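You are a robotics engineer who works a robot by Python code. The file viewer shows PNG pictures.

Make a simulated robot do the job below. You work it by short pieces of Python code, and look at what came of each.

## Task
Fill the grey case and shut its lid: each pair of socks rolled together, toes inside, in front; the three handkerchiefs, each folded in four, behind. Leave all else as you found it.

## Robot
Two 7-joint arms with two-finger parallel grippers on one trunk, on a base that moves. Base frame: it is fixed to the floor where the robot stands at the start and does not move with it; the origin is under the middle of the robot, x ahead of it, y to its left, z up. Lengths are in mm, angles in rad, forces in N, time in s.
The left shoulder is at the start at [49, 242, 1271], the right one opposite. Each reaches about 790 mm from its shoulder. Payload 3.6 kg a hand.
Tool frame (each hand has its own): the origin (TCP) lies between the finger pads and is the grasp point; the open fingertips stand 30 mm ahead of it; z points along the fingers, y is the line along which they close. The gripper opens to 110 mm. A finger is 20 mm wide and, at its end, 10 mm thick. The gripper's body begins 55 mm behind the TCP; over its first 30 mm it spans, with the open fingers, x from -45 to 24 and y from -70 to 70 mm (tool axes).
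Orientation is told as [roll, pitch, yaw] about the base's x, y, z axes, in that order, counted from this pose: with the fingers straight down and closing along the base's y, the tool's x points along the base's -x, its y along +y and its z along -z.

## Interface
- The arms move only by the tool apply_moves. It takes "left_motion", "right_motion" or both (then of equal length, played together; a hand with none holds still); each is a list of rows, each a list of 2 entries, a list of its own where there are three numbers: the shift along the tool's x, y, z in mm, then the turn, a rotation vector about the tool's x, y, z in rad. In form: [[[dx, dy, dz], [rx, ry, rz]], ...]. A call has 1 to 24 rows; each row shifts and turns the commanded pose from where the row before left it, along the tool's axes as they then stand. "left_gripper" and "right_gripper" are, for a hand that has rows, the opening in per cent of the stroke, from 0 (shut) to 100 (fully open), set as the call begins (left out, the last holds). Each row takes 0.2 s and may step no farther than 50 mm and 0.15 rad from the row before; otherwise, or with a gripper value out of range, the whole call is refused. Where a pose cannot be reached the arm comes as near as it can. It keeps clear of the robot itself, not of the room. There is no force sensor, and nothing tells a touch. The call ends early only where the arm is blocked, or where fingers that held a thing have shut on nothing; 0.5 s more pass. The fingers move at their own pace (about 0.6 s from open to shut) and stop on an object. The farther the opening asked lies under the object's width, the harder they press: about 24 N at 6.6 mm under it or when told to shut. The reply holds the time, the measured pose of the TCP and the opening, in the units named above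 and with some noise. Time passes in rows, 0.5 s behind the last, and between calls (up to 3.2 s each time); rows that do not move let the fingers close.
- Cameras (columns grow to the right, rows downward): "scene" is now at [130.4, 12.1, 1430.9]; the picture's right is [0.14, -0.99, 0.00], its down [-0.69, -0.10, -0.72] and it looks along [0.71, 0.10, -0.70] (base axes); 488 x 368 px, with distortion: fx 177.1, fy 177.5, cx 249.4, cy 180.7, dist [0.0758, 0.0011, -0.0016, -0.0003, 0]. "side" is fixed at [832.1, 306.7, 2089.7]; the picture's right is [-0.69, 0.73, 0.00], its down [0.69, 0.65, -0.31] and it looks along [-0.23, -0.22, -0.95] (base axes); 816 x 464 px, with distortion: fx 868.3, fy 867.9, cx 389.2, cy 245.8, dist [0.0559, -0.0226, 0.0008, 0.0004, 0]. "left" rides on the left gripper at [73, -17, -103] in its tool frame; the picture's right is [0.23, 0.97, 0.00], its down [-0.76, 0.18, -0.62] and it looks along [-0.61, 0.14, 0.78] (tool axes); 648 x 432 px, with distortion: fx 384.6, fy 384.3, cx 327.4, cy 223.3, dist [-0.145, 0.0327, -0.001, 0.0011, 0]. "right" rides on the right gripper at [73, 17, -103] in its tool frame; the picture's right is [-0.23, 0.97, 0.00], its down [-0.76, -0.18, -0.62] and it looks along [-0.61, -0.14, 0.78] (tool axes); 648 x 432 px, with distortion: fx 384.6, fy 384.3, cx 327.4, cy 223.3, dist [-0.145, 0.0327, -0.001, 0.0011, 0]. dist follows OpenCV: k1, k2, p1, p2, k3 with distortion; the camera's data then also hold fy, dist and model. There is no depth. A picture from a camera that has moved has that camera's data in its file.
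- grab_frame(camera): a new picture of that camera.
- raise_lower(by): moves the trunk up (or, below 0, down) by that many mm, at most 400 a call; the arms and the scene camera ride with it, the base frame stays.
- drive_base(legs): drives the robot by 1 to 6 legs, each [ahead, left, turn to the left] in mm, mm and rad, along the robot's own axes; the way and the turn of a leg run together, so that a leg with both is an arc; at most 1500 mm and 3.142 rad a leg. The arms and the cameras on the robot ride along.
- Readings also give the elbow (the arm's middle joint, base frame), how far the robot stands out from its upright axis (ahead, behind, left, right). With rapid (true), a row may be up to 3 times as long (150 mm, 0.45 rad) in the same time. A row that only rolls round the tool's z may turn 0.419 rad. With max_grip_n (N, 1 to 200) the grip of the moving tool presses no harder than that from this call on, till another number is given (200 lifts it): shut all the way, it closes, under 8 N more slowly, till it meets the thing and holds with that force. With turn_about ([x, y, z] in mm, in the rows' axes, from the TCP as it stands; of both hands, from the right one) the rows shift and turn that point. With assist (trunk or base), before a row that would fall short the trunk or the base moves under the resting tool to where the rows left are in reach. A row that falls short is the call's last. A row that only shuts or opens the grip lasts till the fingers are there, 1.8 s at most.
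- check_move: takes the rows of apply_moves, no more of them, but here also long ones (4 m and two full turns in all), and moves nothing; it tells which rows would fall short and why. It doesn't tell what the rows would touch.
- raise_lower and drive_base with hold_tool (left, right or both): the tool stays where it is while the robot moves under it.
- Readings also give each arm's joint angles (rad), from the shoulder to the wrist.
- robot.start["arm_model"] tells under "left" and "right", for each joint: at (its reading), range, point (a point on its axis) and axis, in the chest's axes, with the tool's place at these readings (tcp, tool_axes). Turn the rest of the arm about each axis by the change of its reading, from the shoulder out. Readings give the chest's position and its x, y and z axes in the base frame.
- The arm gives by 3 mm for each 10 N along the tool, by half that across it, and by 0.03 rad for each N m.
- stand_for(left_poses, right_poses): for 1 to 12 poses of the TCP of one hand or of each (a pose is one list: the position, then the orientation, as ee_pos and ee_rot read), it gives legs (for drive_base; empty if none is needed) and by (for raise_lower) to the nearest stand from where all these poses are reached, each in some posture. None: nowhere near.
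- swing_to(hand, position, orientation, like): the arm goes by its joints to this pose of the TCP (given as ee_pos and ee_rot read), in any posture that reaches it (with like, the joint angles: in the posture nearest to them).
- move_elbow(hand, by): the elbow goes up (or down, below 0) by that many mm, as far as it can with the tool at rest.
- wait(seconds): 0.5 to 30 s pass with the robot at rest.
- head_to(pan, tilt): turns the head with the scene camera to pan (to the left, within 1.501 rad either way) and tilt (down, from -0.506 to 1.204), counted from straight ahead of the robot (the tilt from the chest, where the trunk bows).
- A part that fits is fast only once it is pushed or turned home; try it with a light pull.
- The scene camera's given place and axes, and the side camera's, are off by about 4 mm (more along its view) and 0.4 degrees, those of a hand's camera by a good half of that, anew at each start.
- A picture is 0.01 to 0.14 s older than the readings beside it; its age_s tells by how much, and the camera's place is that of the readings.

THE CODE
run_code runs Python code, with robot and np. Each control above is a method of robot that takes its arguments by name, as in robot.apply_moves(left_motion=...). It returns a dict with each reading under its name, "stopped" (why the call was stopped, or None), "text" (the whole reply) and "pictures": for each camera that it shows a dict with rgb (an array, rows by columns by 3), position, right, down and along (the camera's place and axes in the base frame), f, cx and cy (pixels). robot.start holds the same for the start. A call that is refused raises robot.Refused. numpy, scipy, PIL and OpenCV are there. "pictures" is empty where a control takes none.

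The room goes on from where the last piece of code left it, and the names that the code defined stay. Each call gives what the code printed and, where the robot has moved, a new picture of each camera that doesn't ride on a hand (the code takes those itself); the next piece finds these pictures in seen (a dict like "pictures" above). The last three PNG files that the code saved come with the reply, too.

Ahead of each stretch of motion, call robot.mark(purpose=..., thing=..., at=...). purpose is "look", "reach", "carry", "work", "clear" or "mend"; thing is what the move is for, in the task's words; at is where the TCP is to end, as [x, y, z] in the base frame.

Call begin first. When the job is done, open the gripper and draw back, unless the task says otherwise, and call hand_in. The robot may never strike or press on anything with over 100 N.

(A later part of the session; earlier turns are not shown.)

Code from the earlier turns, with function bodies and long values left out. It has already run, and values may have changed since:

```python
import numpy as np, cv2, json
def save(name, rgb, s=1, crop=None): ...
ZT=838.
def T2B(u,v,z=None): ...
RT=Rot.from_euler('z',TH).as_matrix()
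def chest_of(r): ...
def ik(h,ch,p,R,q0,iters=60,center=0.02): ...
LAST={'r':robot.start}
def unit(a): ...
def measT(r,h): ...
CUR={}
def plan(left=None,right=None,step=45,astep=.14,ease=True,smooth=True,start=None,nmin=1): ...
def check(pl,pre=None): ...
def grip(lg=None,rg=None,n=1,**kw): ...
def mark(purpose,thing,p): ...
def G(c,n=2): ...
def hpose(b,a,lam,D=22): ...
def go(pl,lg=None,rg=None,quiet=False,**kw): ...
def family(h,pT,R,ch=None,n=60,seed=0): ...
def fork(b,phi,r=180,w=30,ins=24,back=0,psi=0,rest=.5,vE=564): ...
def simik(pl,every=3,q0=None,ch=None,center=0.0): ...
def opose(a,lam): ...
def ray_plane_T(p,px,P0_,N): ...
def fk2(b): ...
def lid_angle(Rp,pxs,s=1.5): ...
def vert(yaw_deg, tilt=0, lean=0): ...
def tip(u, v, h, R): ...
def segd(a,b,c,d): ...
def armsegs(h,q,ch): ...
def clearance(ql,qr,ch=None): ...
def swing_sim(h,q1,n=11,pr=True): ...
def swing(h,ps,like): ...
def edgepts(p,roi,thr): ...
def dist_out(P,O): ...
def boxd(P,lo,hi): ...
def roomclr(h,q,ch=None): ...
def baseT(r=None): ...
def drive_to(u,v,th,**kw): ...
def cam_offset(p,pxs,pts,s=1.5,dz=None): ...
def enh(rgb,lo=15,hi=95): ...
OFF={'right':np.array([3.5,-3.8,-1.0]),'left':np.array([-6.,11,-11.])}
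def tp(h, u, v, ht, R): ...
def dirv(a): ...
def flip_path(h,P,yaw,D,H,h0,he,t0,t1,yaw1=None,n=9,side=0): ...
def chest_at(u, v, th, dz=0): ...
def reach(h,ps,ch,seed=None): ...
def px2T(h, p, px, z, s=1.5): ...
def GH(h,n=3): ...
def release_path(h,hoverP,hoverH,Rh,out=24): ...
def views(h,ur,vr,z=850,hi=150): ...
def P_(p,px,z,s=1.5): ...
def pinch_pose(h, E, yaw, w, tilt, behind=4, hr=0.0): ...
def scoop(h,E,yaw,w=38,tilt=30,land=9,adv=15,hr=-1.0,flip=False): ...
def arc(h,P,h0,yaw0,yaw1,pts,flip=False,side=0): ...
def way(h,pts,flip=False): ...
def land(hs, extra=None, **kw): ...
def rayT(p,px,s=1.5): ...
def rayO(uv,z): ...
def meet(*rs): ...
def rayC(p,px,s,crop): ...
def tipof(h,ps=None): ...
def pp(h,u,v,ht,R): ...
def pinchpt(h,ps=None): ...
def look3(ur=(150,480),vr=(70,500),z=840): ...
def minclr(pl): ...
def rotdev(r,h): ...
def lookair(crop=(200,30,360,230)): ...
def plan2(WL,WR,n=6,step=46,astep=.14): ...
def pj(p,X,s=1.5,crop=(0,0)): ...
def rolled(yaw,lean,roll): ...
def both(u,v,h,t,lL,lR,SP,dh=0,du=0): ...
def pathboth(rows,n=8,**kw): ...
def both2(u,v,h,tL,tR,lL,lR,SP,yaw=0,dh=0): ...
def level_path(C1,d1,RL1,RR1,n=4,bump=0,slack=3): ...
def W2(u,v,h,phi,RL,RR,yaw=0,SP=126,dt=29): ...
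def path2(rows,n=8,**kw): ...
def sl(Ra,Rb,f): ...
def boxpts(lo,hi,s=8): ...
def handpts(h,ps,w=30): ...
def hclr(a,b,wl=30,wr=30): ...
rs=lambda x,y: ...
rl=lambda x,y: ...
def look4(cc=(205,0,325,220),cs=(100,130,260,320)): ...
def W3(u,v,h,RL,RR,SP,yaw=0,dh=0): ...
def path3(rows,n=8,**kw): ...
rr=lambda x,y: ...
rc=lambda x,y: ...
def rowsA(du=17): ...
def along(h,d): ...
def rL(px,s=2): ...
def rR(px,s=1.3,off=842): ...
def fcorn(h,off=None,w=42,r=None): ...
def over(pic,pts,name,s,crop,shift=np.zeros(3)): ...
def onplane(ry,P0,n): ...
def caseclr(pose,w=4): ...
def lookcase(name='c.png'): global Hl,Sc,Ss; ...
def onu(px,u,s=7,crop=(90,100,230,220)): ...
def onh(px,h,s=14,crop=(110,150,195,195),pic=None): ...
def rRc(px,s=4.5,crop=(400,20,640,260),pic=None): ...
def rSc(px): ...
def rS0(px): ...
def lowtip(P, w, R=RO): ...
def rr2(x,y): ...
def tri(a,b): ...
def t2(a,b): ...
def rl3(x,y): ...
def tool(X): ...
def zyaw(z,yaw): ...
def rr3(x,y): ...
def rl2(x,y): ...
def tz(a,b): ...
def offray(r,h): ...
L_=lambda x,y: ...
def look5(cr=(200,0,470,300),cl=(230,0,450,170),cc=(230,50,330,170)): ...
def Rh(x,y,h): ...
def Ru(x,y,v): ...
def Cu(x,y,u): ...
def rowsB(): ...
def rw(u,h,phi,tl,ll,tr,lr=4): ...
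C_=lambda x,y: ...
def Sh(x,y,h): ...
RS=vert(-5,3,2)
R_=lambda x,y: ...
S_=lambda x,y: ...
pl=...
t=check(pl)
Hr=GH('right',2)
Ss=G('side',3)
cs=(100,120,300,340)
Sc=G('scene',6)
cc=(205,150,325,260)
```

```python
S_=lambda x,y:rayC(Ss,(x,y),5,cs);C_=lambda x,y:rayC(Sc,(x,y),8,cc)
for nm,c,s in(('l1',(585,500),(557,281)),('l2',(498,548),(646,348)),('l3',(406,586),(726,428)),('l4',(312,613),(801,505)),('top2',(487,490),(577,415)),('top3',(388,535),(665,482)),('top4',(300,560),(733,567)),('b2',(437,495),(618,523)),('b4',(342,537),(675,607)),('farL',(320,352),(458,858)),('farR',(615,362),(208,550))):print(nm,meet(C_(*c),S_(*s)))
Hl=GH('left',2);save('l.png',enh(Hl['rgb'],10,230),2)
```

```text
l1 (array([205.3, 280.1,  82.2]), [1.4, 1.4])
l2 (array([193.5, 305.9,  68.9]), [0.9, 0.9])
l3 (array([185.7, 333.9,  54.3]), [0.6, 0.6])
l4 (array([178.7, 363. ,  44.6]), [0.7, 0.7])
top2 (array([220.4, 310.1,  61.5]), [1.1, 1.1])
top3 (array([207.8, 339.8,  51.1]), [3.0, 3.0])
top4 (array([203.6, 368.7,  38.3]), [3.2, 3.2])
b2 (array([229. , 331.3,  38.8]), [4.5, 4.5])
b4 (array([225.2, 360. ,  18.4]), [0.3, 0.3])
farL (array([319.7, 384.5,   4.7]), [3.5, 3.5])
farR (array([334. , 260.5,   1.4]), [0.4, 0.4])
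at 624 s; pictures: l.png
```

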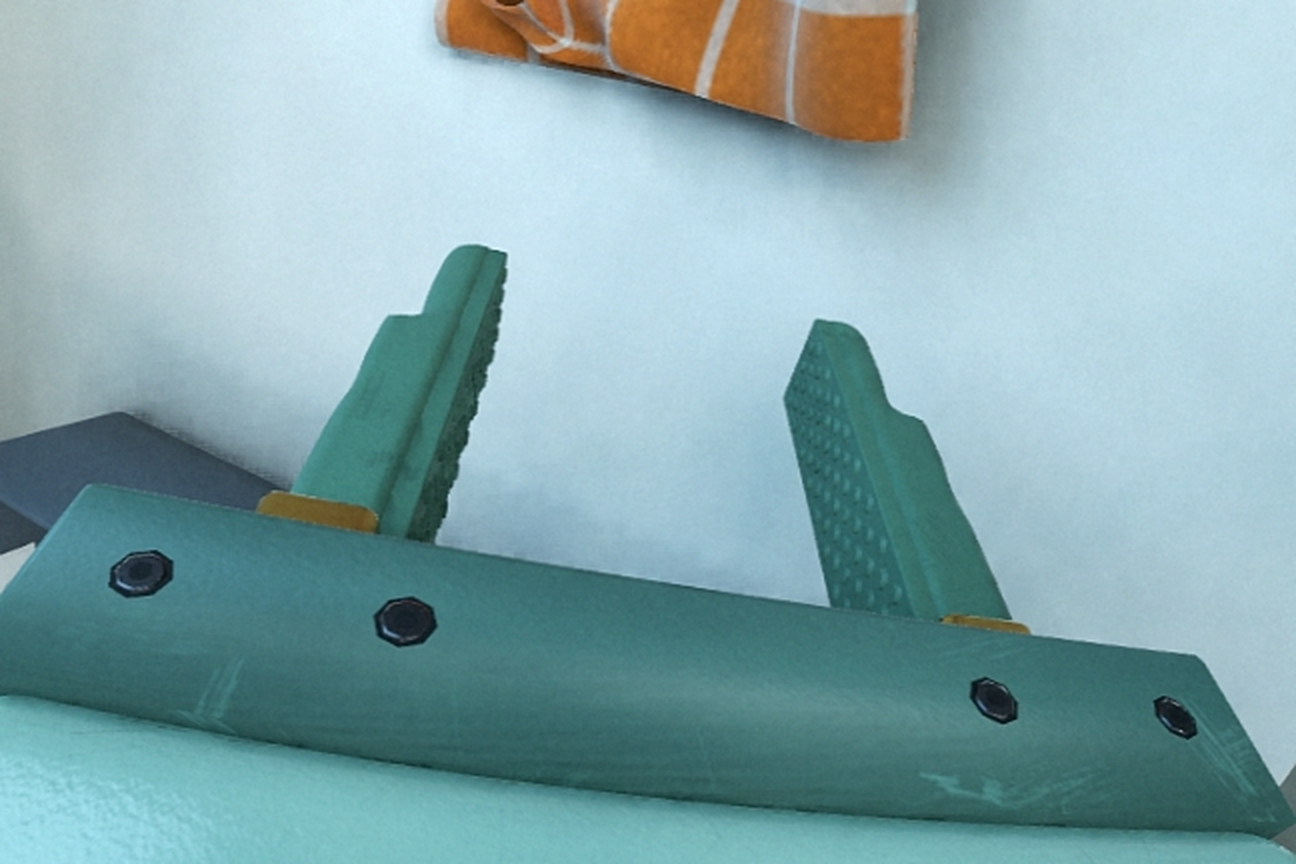

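```python
s_=unit(np.array([178.7,363,44.6])-np.array([193.5,305.9,68.9]));print(s_)
for yaw,tl,ln in((180,-35,16),(190,-35,18),(200,-35,20),(200,-30,20),(205,-35,22),(195,-40,18),(205,-42,20)):
    R=vert(yaw,tl,ln);print(yaw,tl,ln,'z',R[:,2].round(2),'s.y',round(s_@R[:,1],2),'s.z',round(s_@R[:,2],2))
    for P in((178,318,50),(215,324,42)):
        ps=tp('left',*P,R);q,e,ea,pts=ik('left',chest_of(LAST['r']),T2B(*ps[0]),RT@R,np.array(LAST['r']['left_joint angles']),iters=60)
        print('   ',P,q.round(2),round(e,1),round(ea,2),'clr',hclr(ps,CUR['right'],58,12)[0],hclr(ps,tp('right',213,274,66,vert(-3,5,48)),58,12)[0])
print([j['range'] for j in robot.start['arm_model']['left']['joints']] if 'joints' in robot.start['arm_model']['left'] else robot.start['arm_model']['left'].keys())
```

```text
[-0.23198917  0.8950393  -0.38090114]
180 -35 16 z [ 0.55 -0.28 -0.79] s.y 0.41 s.z -0.07
    (178, 318, 50) [ 2.13  0.29 -2.04  2.39 -2.72  1.42  0.3 ] 0.0 0.0 clr 26.2 27.2
    (215, 324, 42) [ 2.06  0.37 -2.02  2.29 -2.72  1.35  0.16] 0.0 0.0 clr 22.3 36.5
190 -35 18 z [ 0.59 -0.21 -0.78] s.y 0.28 s.z -0.03
    (178, 318, 50) [ 2.2   0.19 -2.08  2.37 -2.7   1.46  0.51] 0.0 0.0 clr 24.7 31.4
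    (215, 324, 42) [ 2.13  0.27 -2.08  2.28 -2.71  1.41  0.38] 0.0 0.0 clr 18.1 30.8
200 -35 20 z [ 0.62 -0.14 -0.77] s.y 0.15 s.z 0.03
    (178, 318, 50) [ 2.25  0.09 -2.1   2.35 -2.65  1.51  0.7 ] 0.0 0.0 clr 18.7 33.8
    (215, 324, 42) [ 2.19  0.17 -2.12  2.26 -2.68  1.45  0.58] 0.0 0.0 clr 12.2 27.3
200 -30 20 z [ 0.56 -0.16 -0.81] s.y 0.11 s.z 0.04
    (178, 318, 50) [ 2.2   0.18 -2.05  2.33 -2.59  1.46  0.61] 0.0 0.0 clr 16.9 33.9
    (215, 324, 42) [ 2.14  0.25 -2.06  2.24 -2.6   1.41  0.49] 0.0 0.0 clr 7.9 21.0
205 -35 22 z [ 0.64 -0.11 -0.76] s.y 0.08 s.z 0.04
    (178, 318, 50) [ 2.27  0.05 -2.11  2.34 -2.65  1.53  0.79] 0.0 0.0 clr 18.0 32.4
    (215, 324, 42) [ 2.21  0.14 -2.14  2.25 -2.68  1.47  0.68] 0.0 0.0 clr 9.9 26.7
195 -40 18 z [ 0.67 -0.14 -0.73] s.y 0.24 s.z -0.0
    (178, 318, 50) [ 2.29  0.03 -2.15  2.37 -2.72  1.53  0.7 ] 0.0 0.0 clr 23.9 32.7
    (215, 324, 42) [ 2.22  0.12 -2.17  2.28 -2.76  1.48  0.59] 0.0 0.0 clr 8.4 19.5
205 -42 20 z [ 0.71 -0.04 -0.7 ] s.y 0.13 s.z 0.06
    (178, 318, 50) [ 2.33 -0.1  -2.16  2.32 -2.65  1.61  0.85] 0.0 0.0 clr 13.8 25.5
    (215, 324, 42) [ 2.28 -0.02 -2.21  2.24 -2.7   1.54  0.77] 0.0 0.0 clr 3.1 11.8
dict_keys(['at', 'range', 'point', 'axis', 'slides', 'tcp', 'tool_axes'])
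at 624 s; pictures: none, as the robot has not moved
```

```python
RG=vert(192,-35,20);tipG=np.array([210,321,42.]);pre=tipG-42*RG[:,2]
print(pre, robot.start['arm_model']['left']['range'])
pl=plan(left=[tp('left',190,385,92,sl(CUR['left'][1],RG,.6)),tp('left',*pre,RG)],right=[tp('right',213,274,61,vert(-3,5,48))],step=30)
print(len(pl['left']),[hclr(a,b,58,12)[0] for a,b in zip(pl['left'],pl['right'])])
t=check(pl)
if 'every row' in t:
    mark('reach','folded orange handkerchief, spine',[210,321,ZT+42]);go(pl)
for i in range(3):GH('right',1);GH('left',1)
Hr=GH('right',2);save('r.png',enh(Hr['rgb'],10,230),2)
Hl=GH('left',2);save('l.png',enh(Hl['rgb'],10,230),2)
Ss=G('side',3);cs=(100,120,300,340);save('t.png',enh(Ss['rgb'],5,170),5,cs)
```

```text
[184.87066905 330.34436104  74.32954752] [[-1.15192, 2.96706], [-0.40143, 2.56563], [-2.56563, 2.56563], [0.03491, 2.51327], [-2.86234, 2.86234], [-2.86234, 2.86234], [-3.00197, 3.00197]]
5 [np.float64(94.0), np.float64(79.1), np.float64(65.5), np.float64(55.4), np.float64(49.5)]
check: every row is in reach
t=625.9 stopped=None
l: T[166.6 327.3 947.5] z[ 0.6  -0.22 -0.77] y[-0.8  -0.17 -0.57] open 58.1 q[ 2.16  0.31 -1.98  2.4  -2.7   1.54  0.38] elb[ 142.1  614.4 1219. ]
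r: T[204.7 255.6 922.2] z[ 0.1   0.74 -0.66] y[ 0.99 -0.06  0.09] open 12.2 q[ 2.01  0.75 -2.08  2.09 -1.36  0.41 -0.65] elb[  80.2 -132.1 1158. ]
  dev right [-1.9  0.   2.2] 0.011
at 626 s; pictures: scene, side, r.png, l.png, t.png
```

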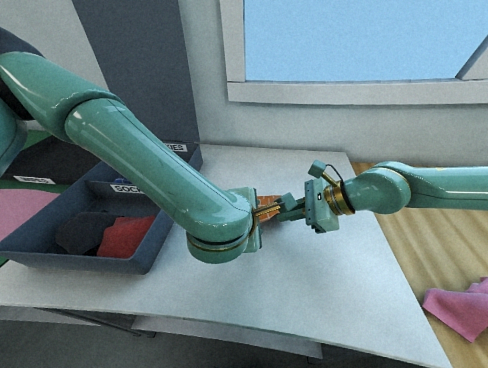

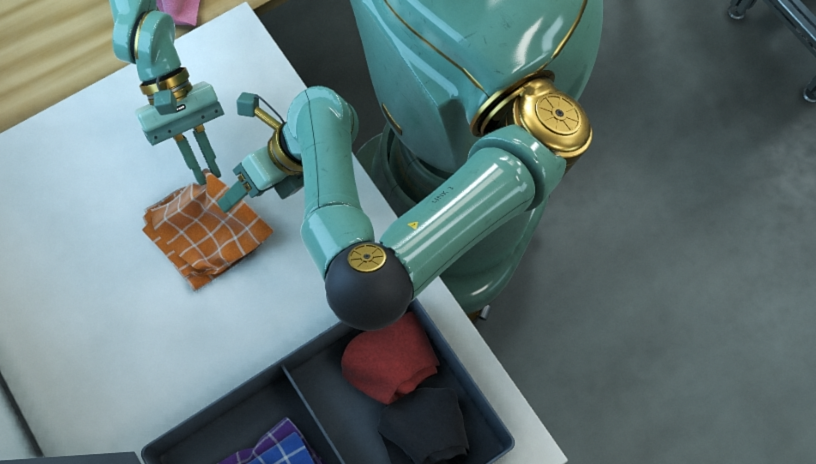

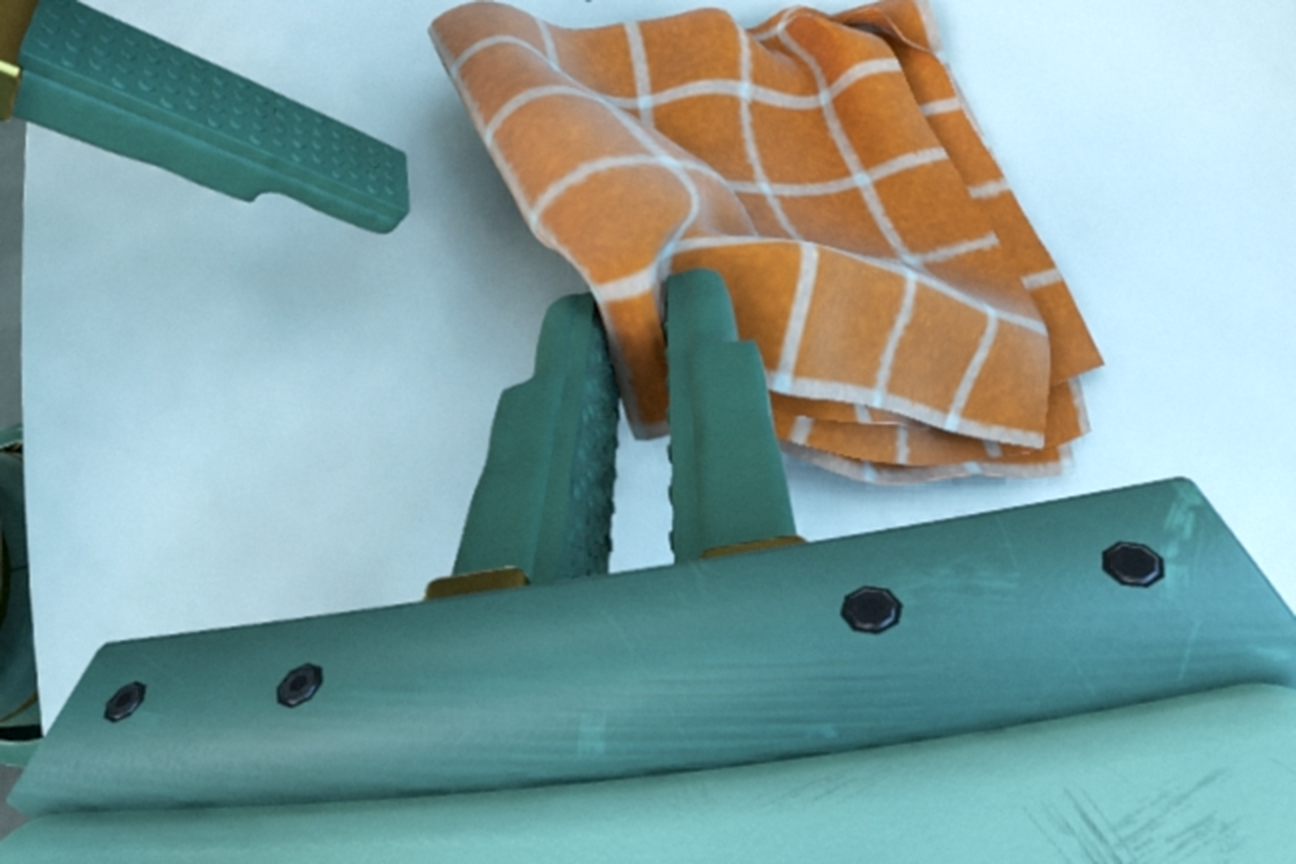

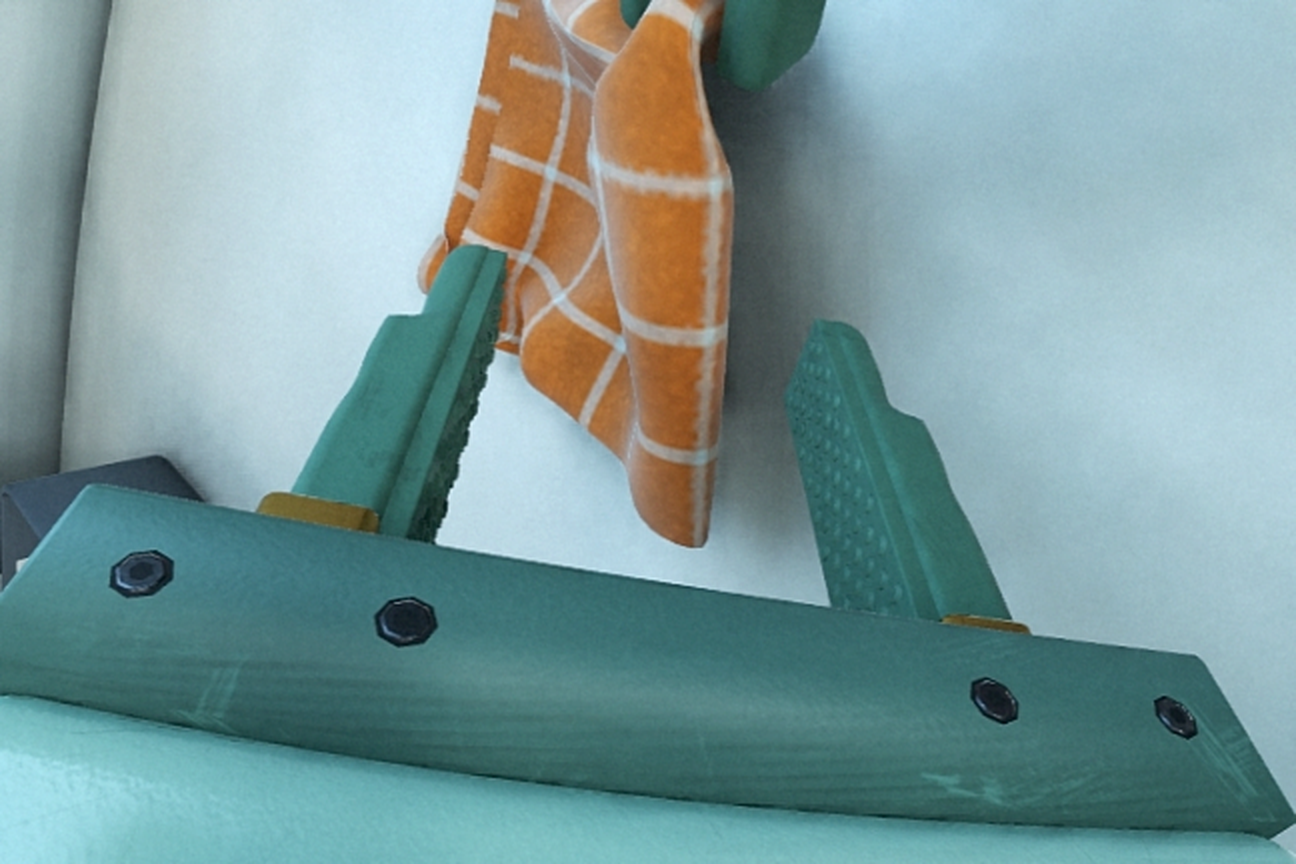

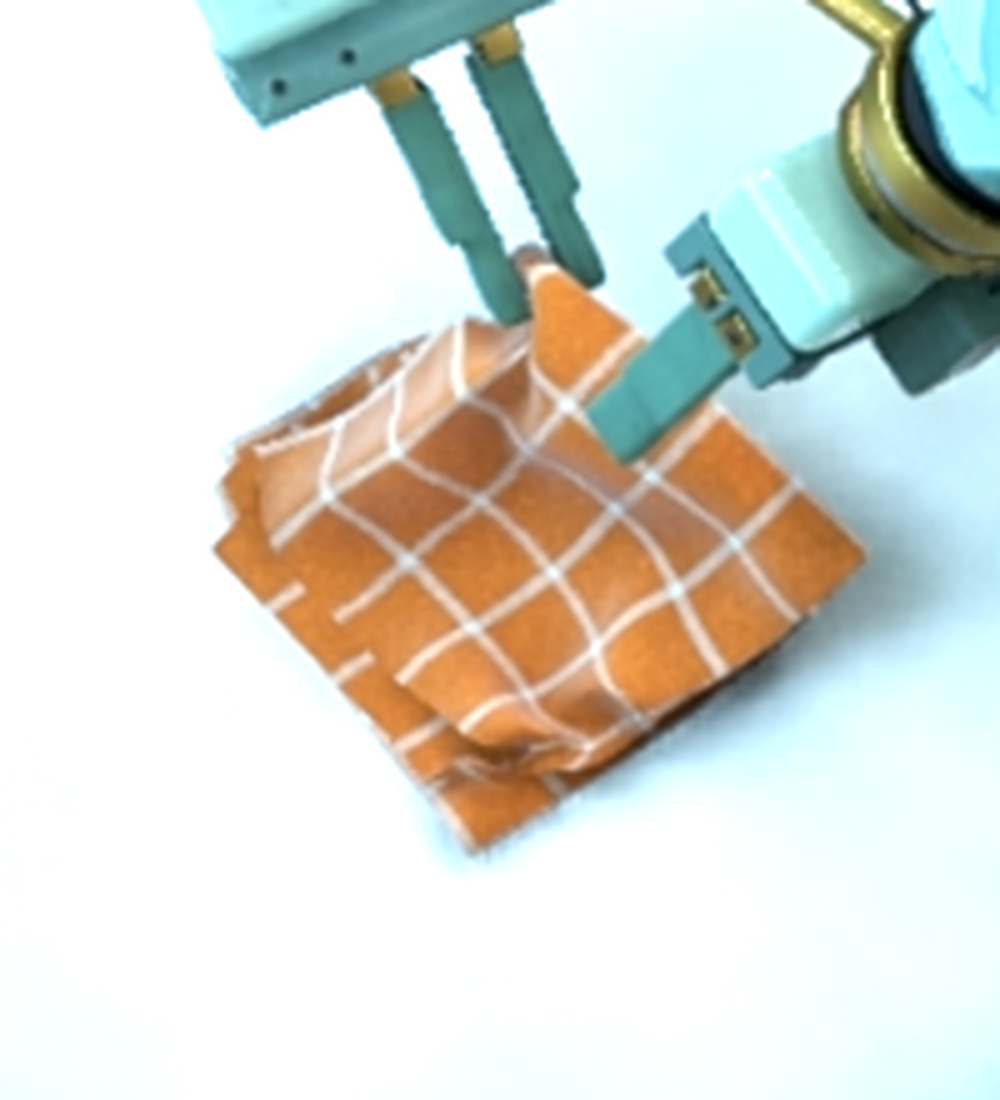

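```python
from scipy.optimize import least_squares
S_=lambda x,y:rayC(Ss,(x,y),5,cs)
L_=lambda x,y:offray(rayT(Hl,(x,y),2),'left')
R_=lambda x,y:offray(rayT(Hr,(x,y),2),'right')
m=measT(LAST['r'],'left');tipT=m[0]+30*m[1][:,2]+OFF['left']
def intool(X):return (m[1].T@(np.array(X)+[0,0,ZT]-tipT)).round(1)
for nm,l,s,r_ in(('l2',(718,187),(636,333),(537,222)),('l3',(715,335),(720,408),(487,143)),('l4',(708,455),(797,485),(455,75)),('end',(700,547),(866,552),(430,30))):
    a=meet(L_(*l),S_(*s));b=meet(L_(*l),R_(*r_));print(nm,a,intool(a[0]),b,intool(b[0]))
rays=[L_(*p) for p in((718,187),(715,335),(708,455),(700,547))]
def res(t):
    P=[o+ti*unit(d) for (o,d),ti in zip(rays,t)]
    return [np.linalg.norm(P[i+1]-P[i])-L for i,L in enumerate((31.3,31.3,30))]+list(.25*(P[0]-2*P[1]+P[2]))+list(.25*(P[1]-2*P[2]+P[3]))
s=least_squares(res,[150,170,190,210]);print([intool(o+ti*unit(d)-[0,0,ZT]) for (o,d),ti in zip(rays,s.x)],s.cost)
```

```text
l2 (array([188.8, 303.7,  64.6]), [7.7, 7.7]) [22.2  6.7 15.8] (array([192.2, 309.9,  44.6]), [0.4, 0.4]) [10.7 14.4 31.9]
l3 (array([179.6, 331.8,  56.8]), [6.1, 6.1]) [-7.  13.7 10.1] (array([182.1, 339.7,  36.9]), [0.3, 0.3]) [-20.1  21.8  25.2]
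l4 (array([172.7, 359.4,  46.4]), [4.9, 4.9]) [-36.4  20.5   7.9] (array([174.3, 369. ,  28.8]), [0.4, 0.4]) [-50.6  27.7  20.2]
end (array([166.4, 384.6,  37.8]), [3.9, 3.9]) [-63.1  26.1   5.1] (array([167.3, 394.8,  21.1]), [0.1, 0.1]) [-77.5  33.2  16.3]
[array([15.9, 11.3, 15. ]), array([-14.3,  19.2,  14.1]), array([-44.8,  26. ,  13.1]), array([-74.3,  32.1,  12.8])] 0.10186467211480485
at 626 s; pictures: none, as the robot has not moved
```

```python
p,R=CUR['left'];tg=(p+46*R[:,2]+3*R[:,1],R)
print(hclr(tg,CUR['right'],58,12))
pl=plan(left=[tg],step=20)
t=check(pl)
if 'every row' in t:
    go(pl,quiet=True);r=grip(lg=0)
for i in range(3):GH('right',1);GH('left',1)
Hr=GH('right',2);save('r.png',enh(Hr['rgb'],10,230),2)
Hl=GH('left',2);save('l.png',enh(Hl['rgb'],10,230),2)
Ss=G('side',3);cs=(100,120,300,340);save('t.png',enh(Ss['rgb'],5,170),5,cs)
```

```text
(np.float64(31.2), array([137., 249., 154.]))
check: every row is in reach
t=628.1 stopped=None
l: T[191.7 315.8 910.1] z[ 0.6  -0.22 -0.77] y[-0.8  -0.17 -0.57] open 3.0 q[ 2.06  0.28 -2.04  2.29 -2.79  1.48  0.38] elb[ 153.2  605.8 1187.8]
r: T[204.  256.1 921.2] z[ 0.1   0.74 -0.66] y[ 0.99 -0.06  0.09] open 12.2 q[ 2.01  0.75 -2.09  2.09 -1.36  0.41 -0.65] elb[  81.3 -130.8 1157.9]
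at 628 s; pictures: scene, side, r.png, l.png, t.png
```

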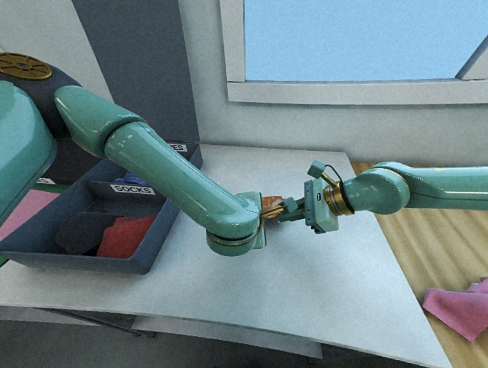

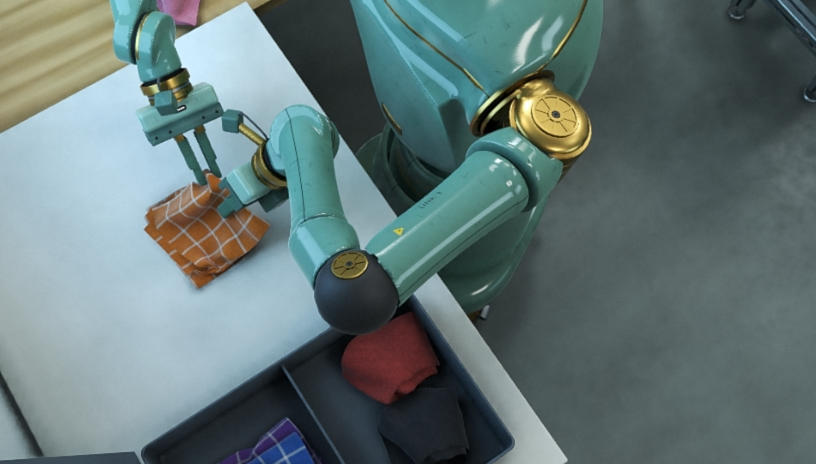

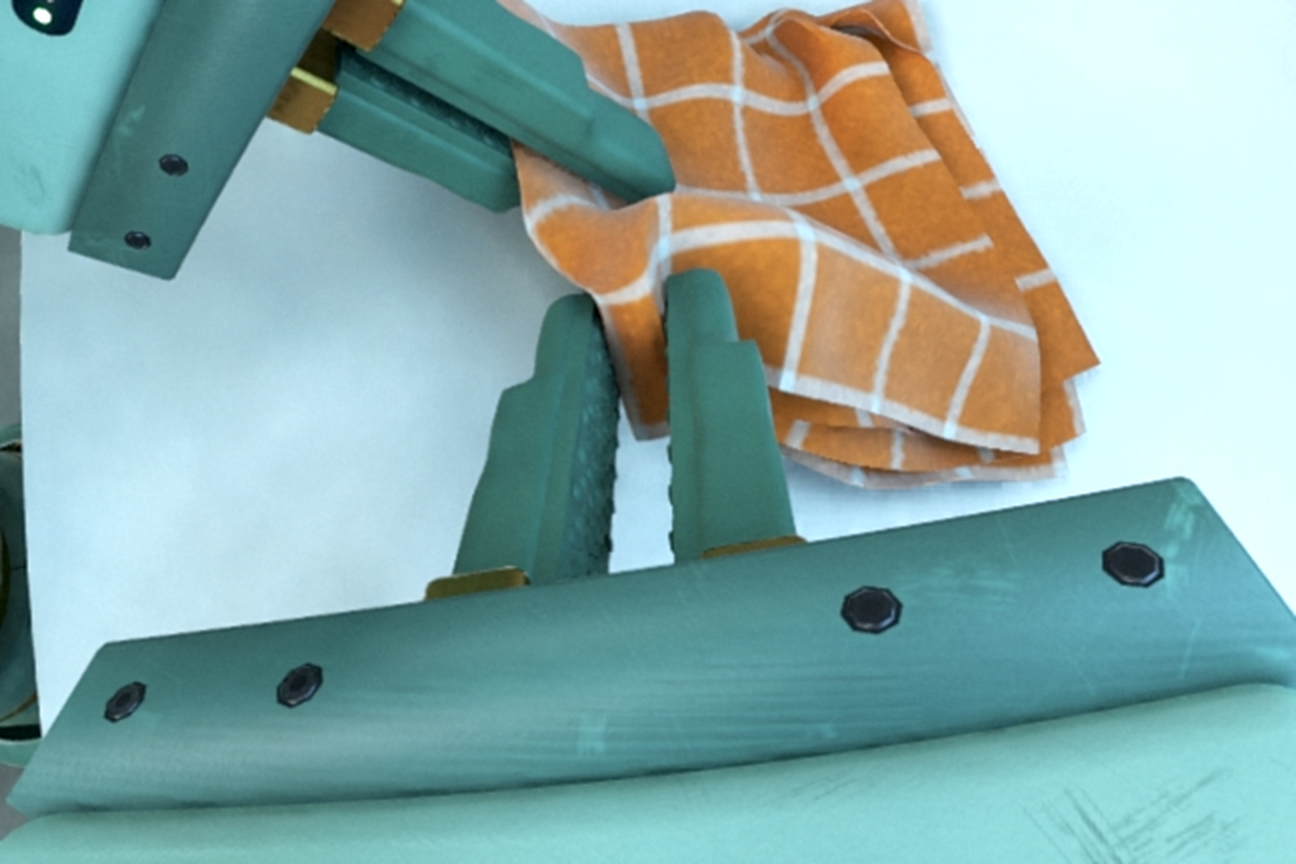

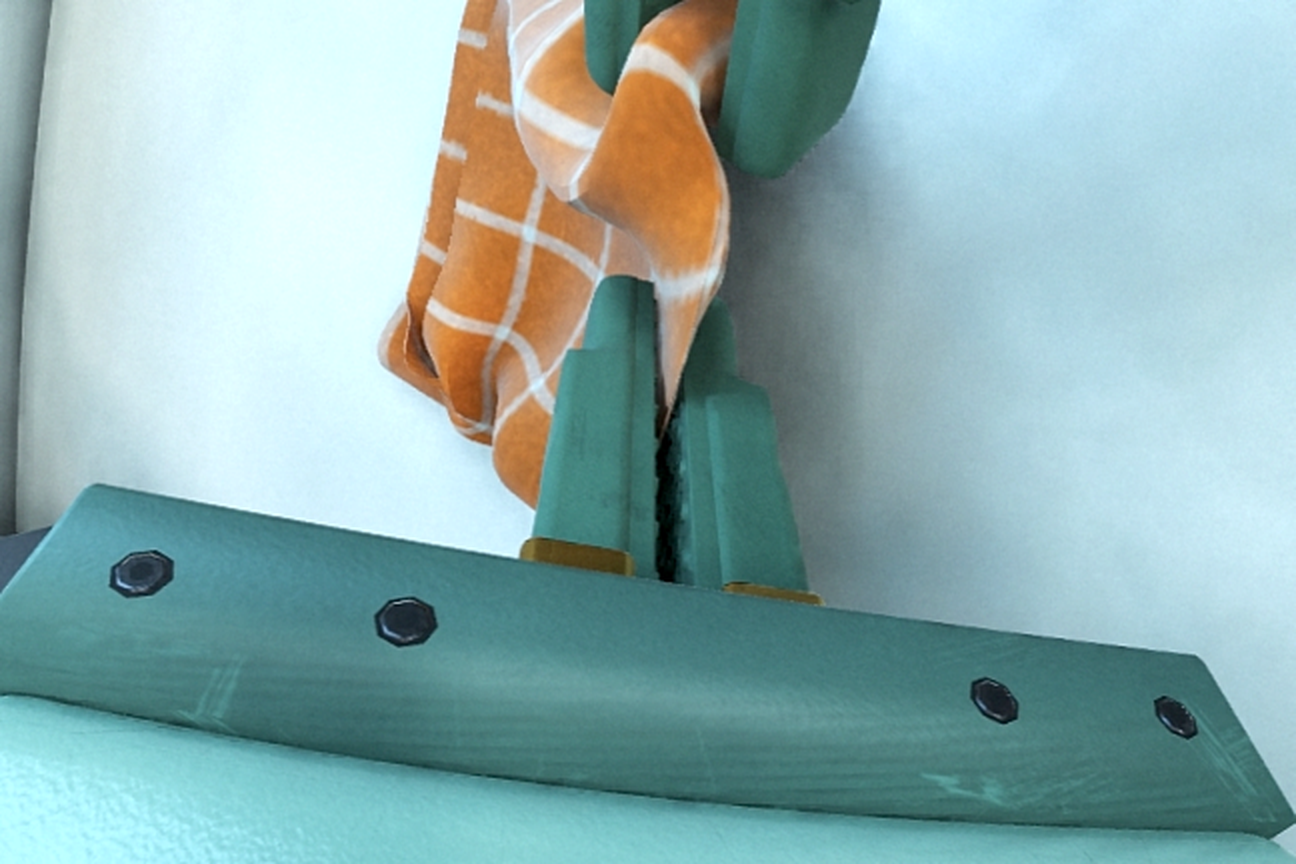

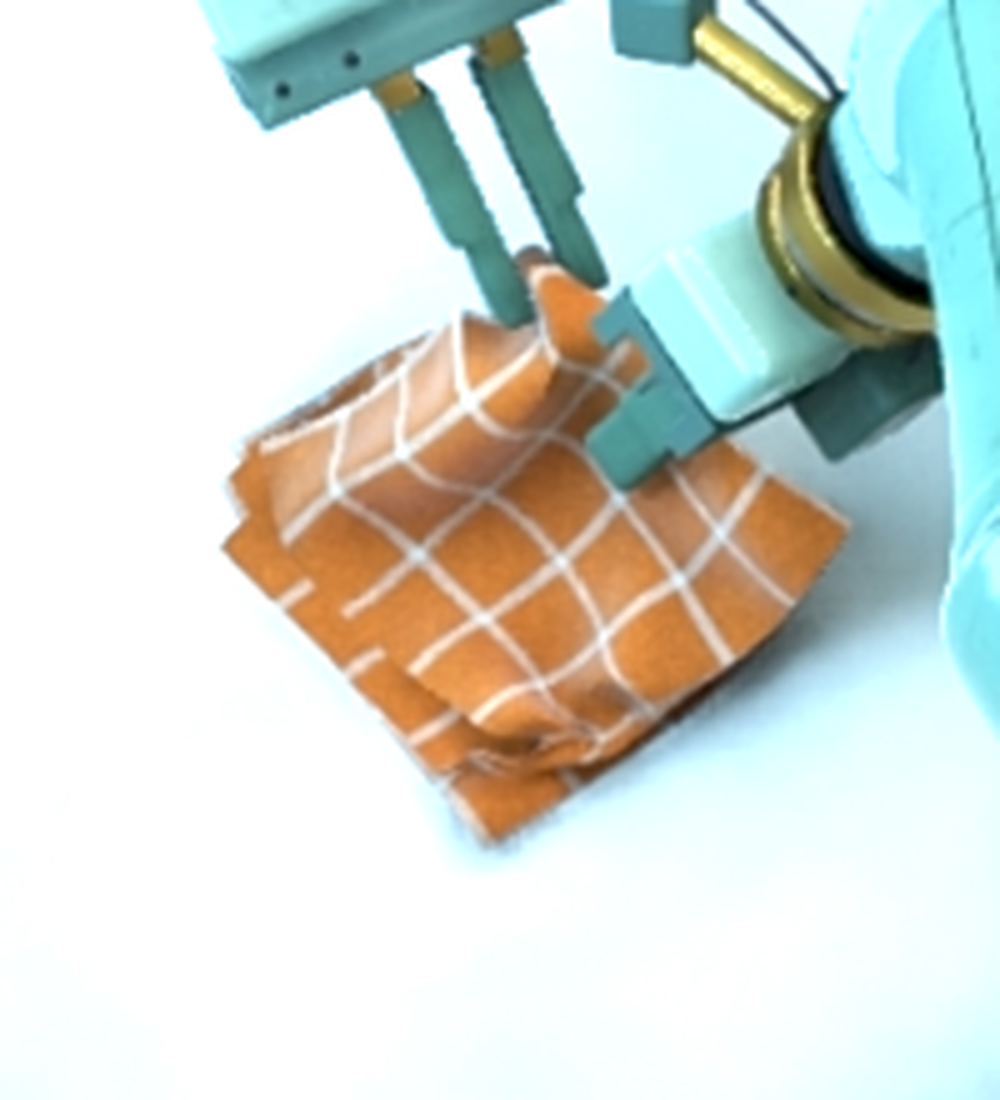

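```python
mark('clear','folded orange handkerchief',[205,215,ZT+115])
grip(rg=28,quiet=True)
pl=plan(right=[along('right',45),tp('right',205,205,135,vert(-3,5,36))],step=30)
t=check(pl)
if 'every row' in t:
    go(pl,quiet=True)
    print(tipof('left'))
    pl=plan(left=[tp('left',226,322,66,vert(192,-29,16)),tp('left',266,338,138,vert(200,-14,9)),tp('left',300,400,215,vert(212,0,4))],step=38)
    print(len(pl['left']),min(hclr(a,CUR['right'],3,28)[0] for a in pl['left']))
    t=check(pl)
    if 'every row' in t:
        mark('carry','folded orange handkerchief',[300,400,ZT+215]);go(pl)
Sc=G('scene',6);cc=(180,90,310,220);save('s.png',enh(Sc['rgb'],10,200),8,cc)
Ss=G('side',3);cs=(60,150,280,370);save('t.png',enh(Ss['rgb'],5,170),5,cs)
Hl=GH('left',4);save('l.png',enh(Hl['rgb'],10,230),2)
```

```text
dev right [-2.3  0.   1.2] 0.008
check: every row is in reach
  dev right [-1.8 -0.5  1.7] 0.009
[209.98951479 319.59912699  37.20026617]
8 38.6
check: every row is in reach
t=632.5 stopped=None
l: T[ 298.5  392.3 1094.3] z[ 0.04 -0.07 -1.  ] y[-0.85 -0.53  0.  ] open 2.9 q[ 2.31  0.38 -1.82  1.43 -1.67  1.85 -0.58] elb[ 118.   636.4 1262.2]
r: T[196.8 190.9 999.1] z[ 0.1   0.59 -0.8 ] y[ 0.99 -0.05  0.09] open 28.2 q[ 2.31  0.89 -2.08  2.15 -1.31  0.84 -0.78] elb[  30.3 -162.9 1214.8]
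at 634 s; pictures: scene, side, s.png, t.png, l.png
```

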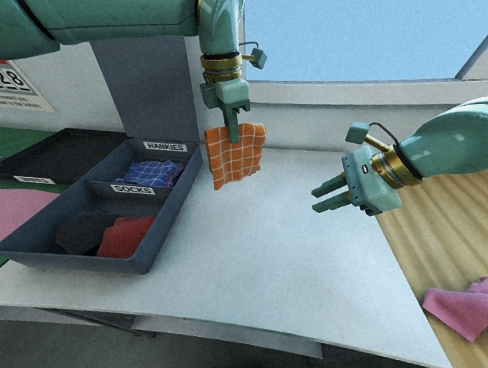

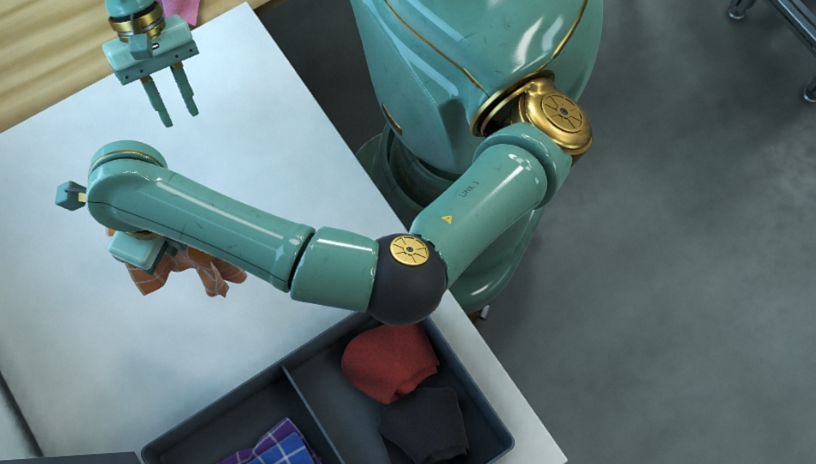

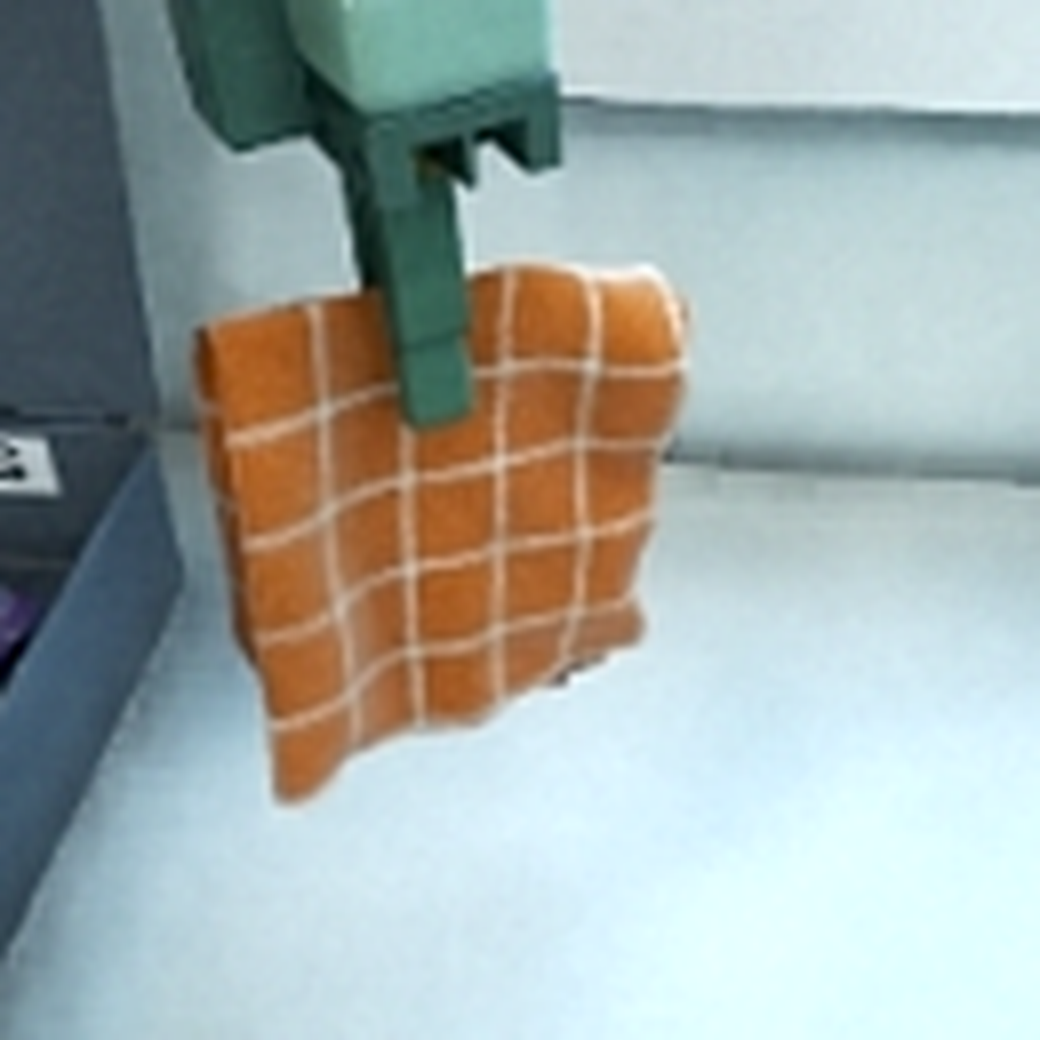

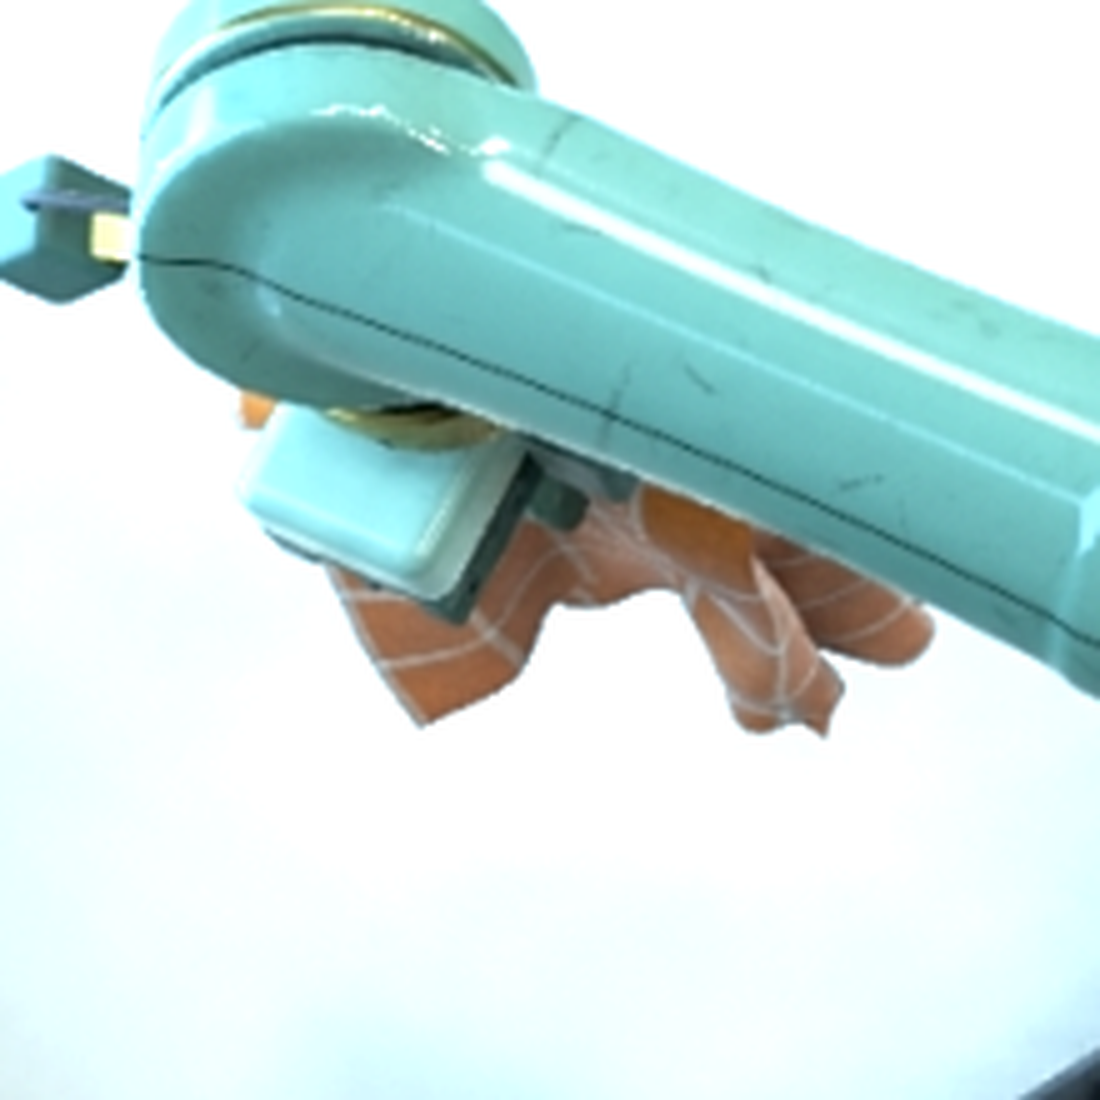

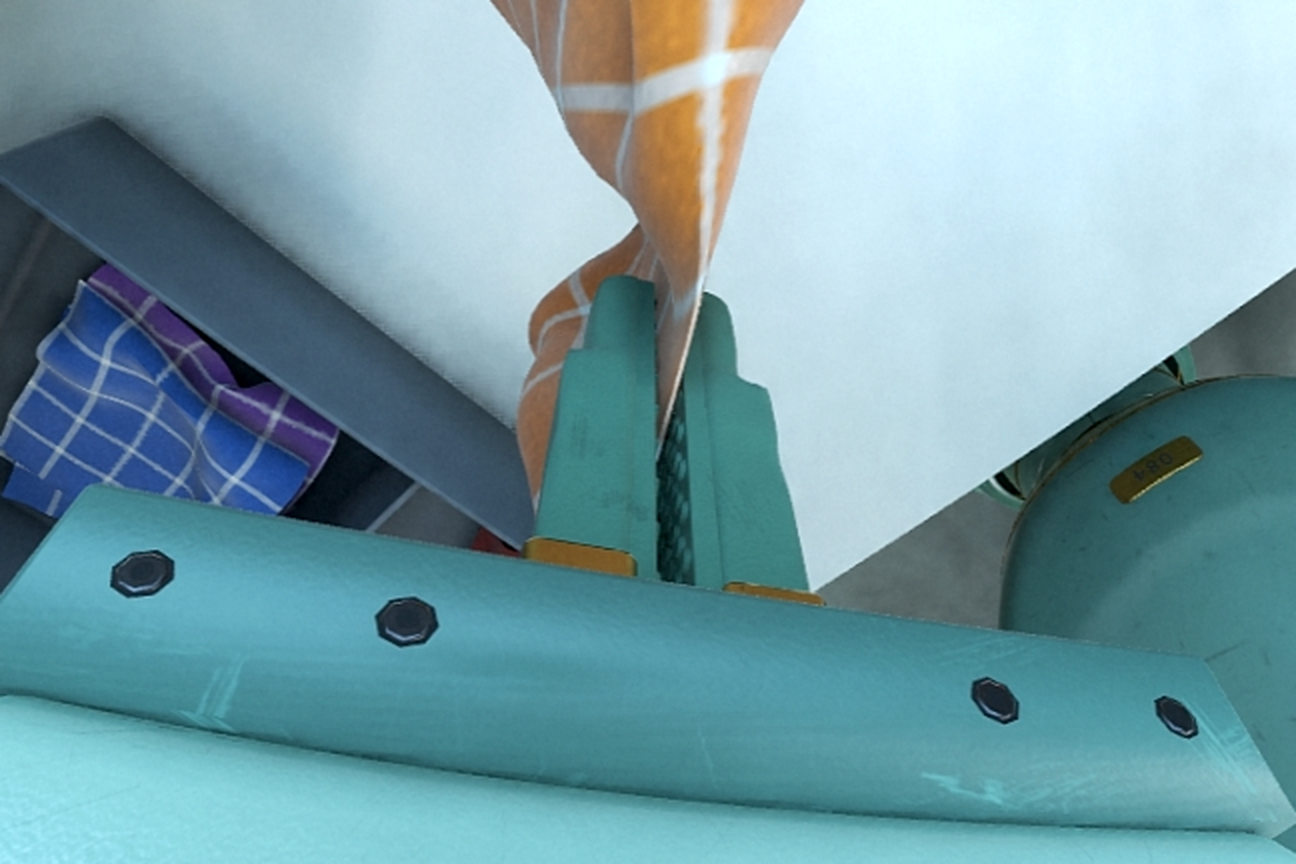

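```python
OFF['left']=np.array([-7,10,-10.5])
print(tipof('left'))
pl=plan(left=[tp('left',328,520,245,vert(234,0,3)),tp('left',350,660,245,vert(260,-3,0)),tp('left',360,750,200,vert(270,-6,-2))],step=42)
print(len(pl['left']),caseclr(pl['left'][-1],3),min(caseclr(a,3)['lid'] for a in pl['left']))
t=check(pl)
if 'every row' in t:
    mark('carry','folded orange handkerchief',[361,700,ZT+36]);go(pl)
Sc=G('scene',6);cc=(70,90,230,230);save('s.png',enh(Sc['rgb'],5,160),7,cc)
for i in range(4):GH('left',1)
Hl=GH('left',3);save('l.png',enh(Hl['rgb'],5,220),2)
Ss=G('side',3);cs=(130,330,390,464);save('t.png',enh(Ss['rgb'],5,150),4,cs)
```

```text
[293.  401.  216.5]
Traceback (most recent call last):
  File "code379", line 4, in <module>
    print(len(pl['left']),caseclr(pl['left'][-1],3),min(caseclr(a,3)['lid'] for a in pl['left']))
                                                    ~~~^^^^^^^^^^^^^^^^^^^^^^^^^^^^^^^^^^^^^^^^^
TypeError: '<' not supported between instances of 'NoneType' and 'NoneType'
at 634 s; pictures: none, as the robot has not moved
```

```python
print(len(pl['left']),[caseclr(a,3)['lid'] for a in pl['left']])
t=check(pl)
if 'every row' in t:
    mark('carry','folded orange handkerchief',[361,700,ZT+36]);go(pl)
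Sc=G('scene',6);cc=(70,90,230,230);save('s.png',enh(Sc['rgb'],5,160),7,cc)
for i in range(4):GH('left',1)
Hl=GH('left',3);save('l.png',enh(Hl['rgb'],5,220),2)
Ss=G('side',3);cs=(130,330,390,464);save('t.png',enh(Ss['rgb'],5,150),4,cs)
```

```text
10 [None, None, 163, 141, 96, 88, 83, 75, 66, 61]
check: every row is in reach
t=636.8 stopped=None
l: T[ 368.1  735.4 1077.2] z[-0.04  0.1  -0.99] y[ 0.  -1.  -0.1] open 2.8 q[ 2.32  0.67 -2.2   0.88 -1.88  2.07 -0.6 ] elb[  86.3  723.  1236.1]
r: T[196.3 191.  998.7] z[ 0.1   0.59 -0.8 ] y[ 0.99 -0.05  0.09] open 28.2 q[ 2.31  0.89 -2.08  2.15 -1.31  0.84 -0.77] elb[  30.3 -162.9 1214.8]
at 638 s; pictures: scene, side, s.png, l.png, t.png
```

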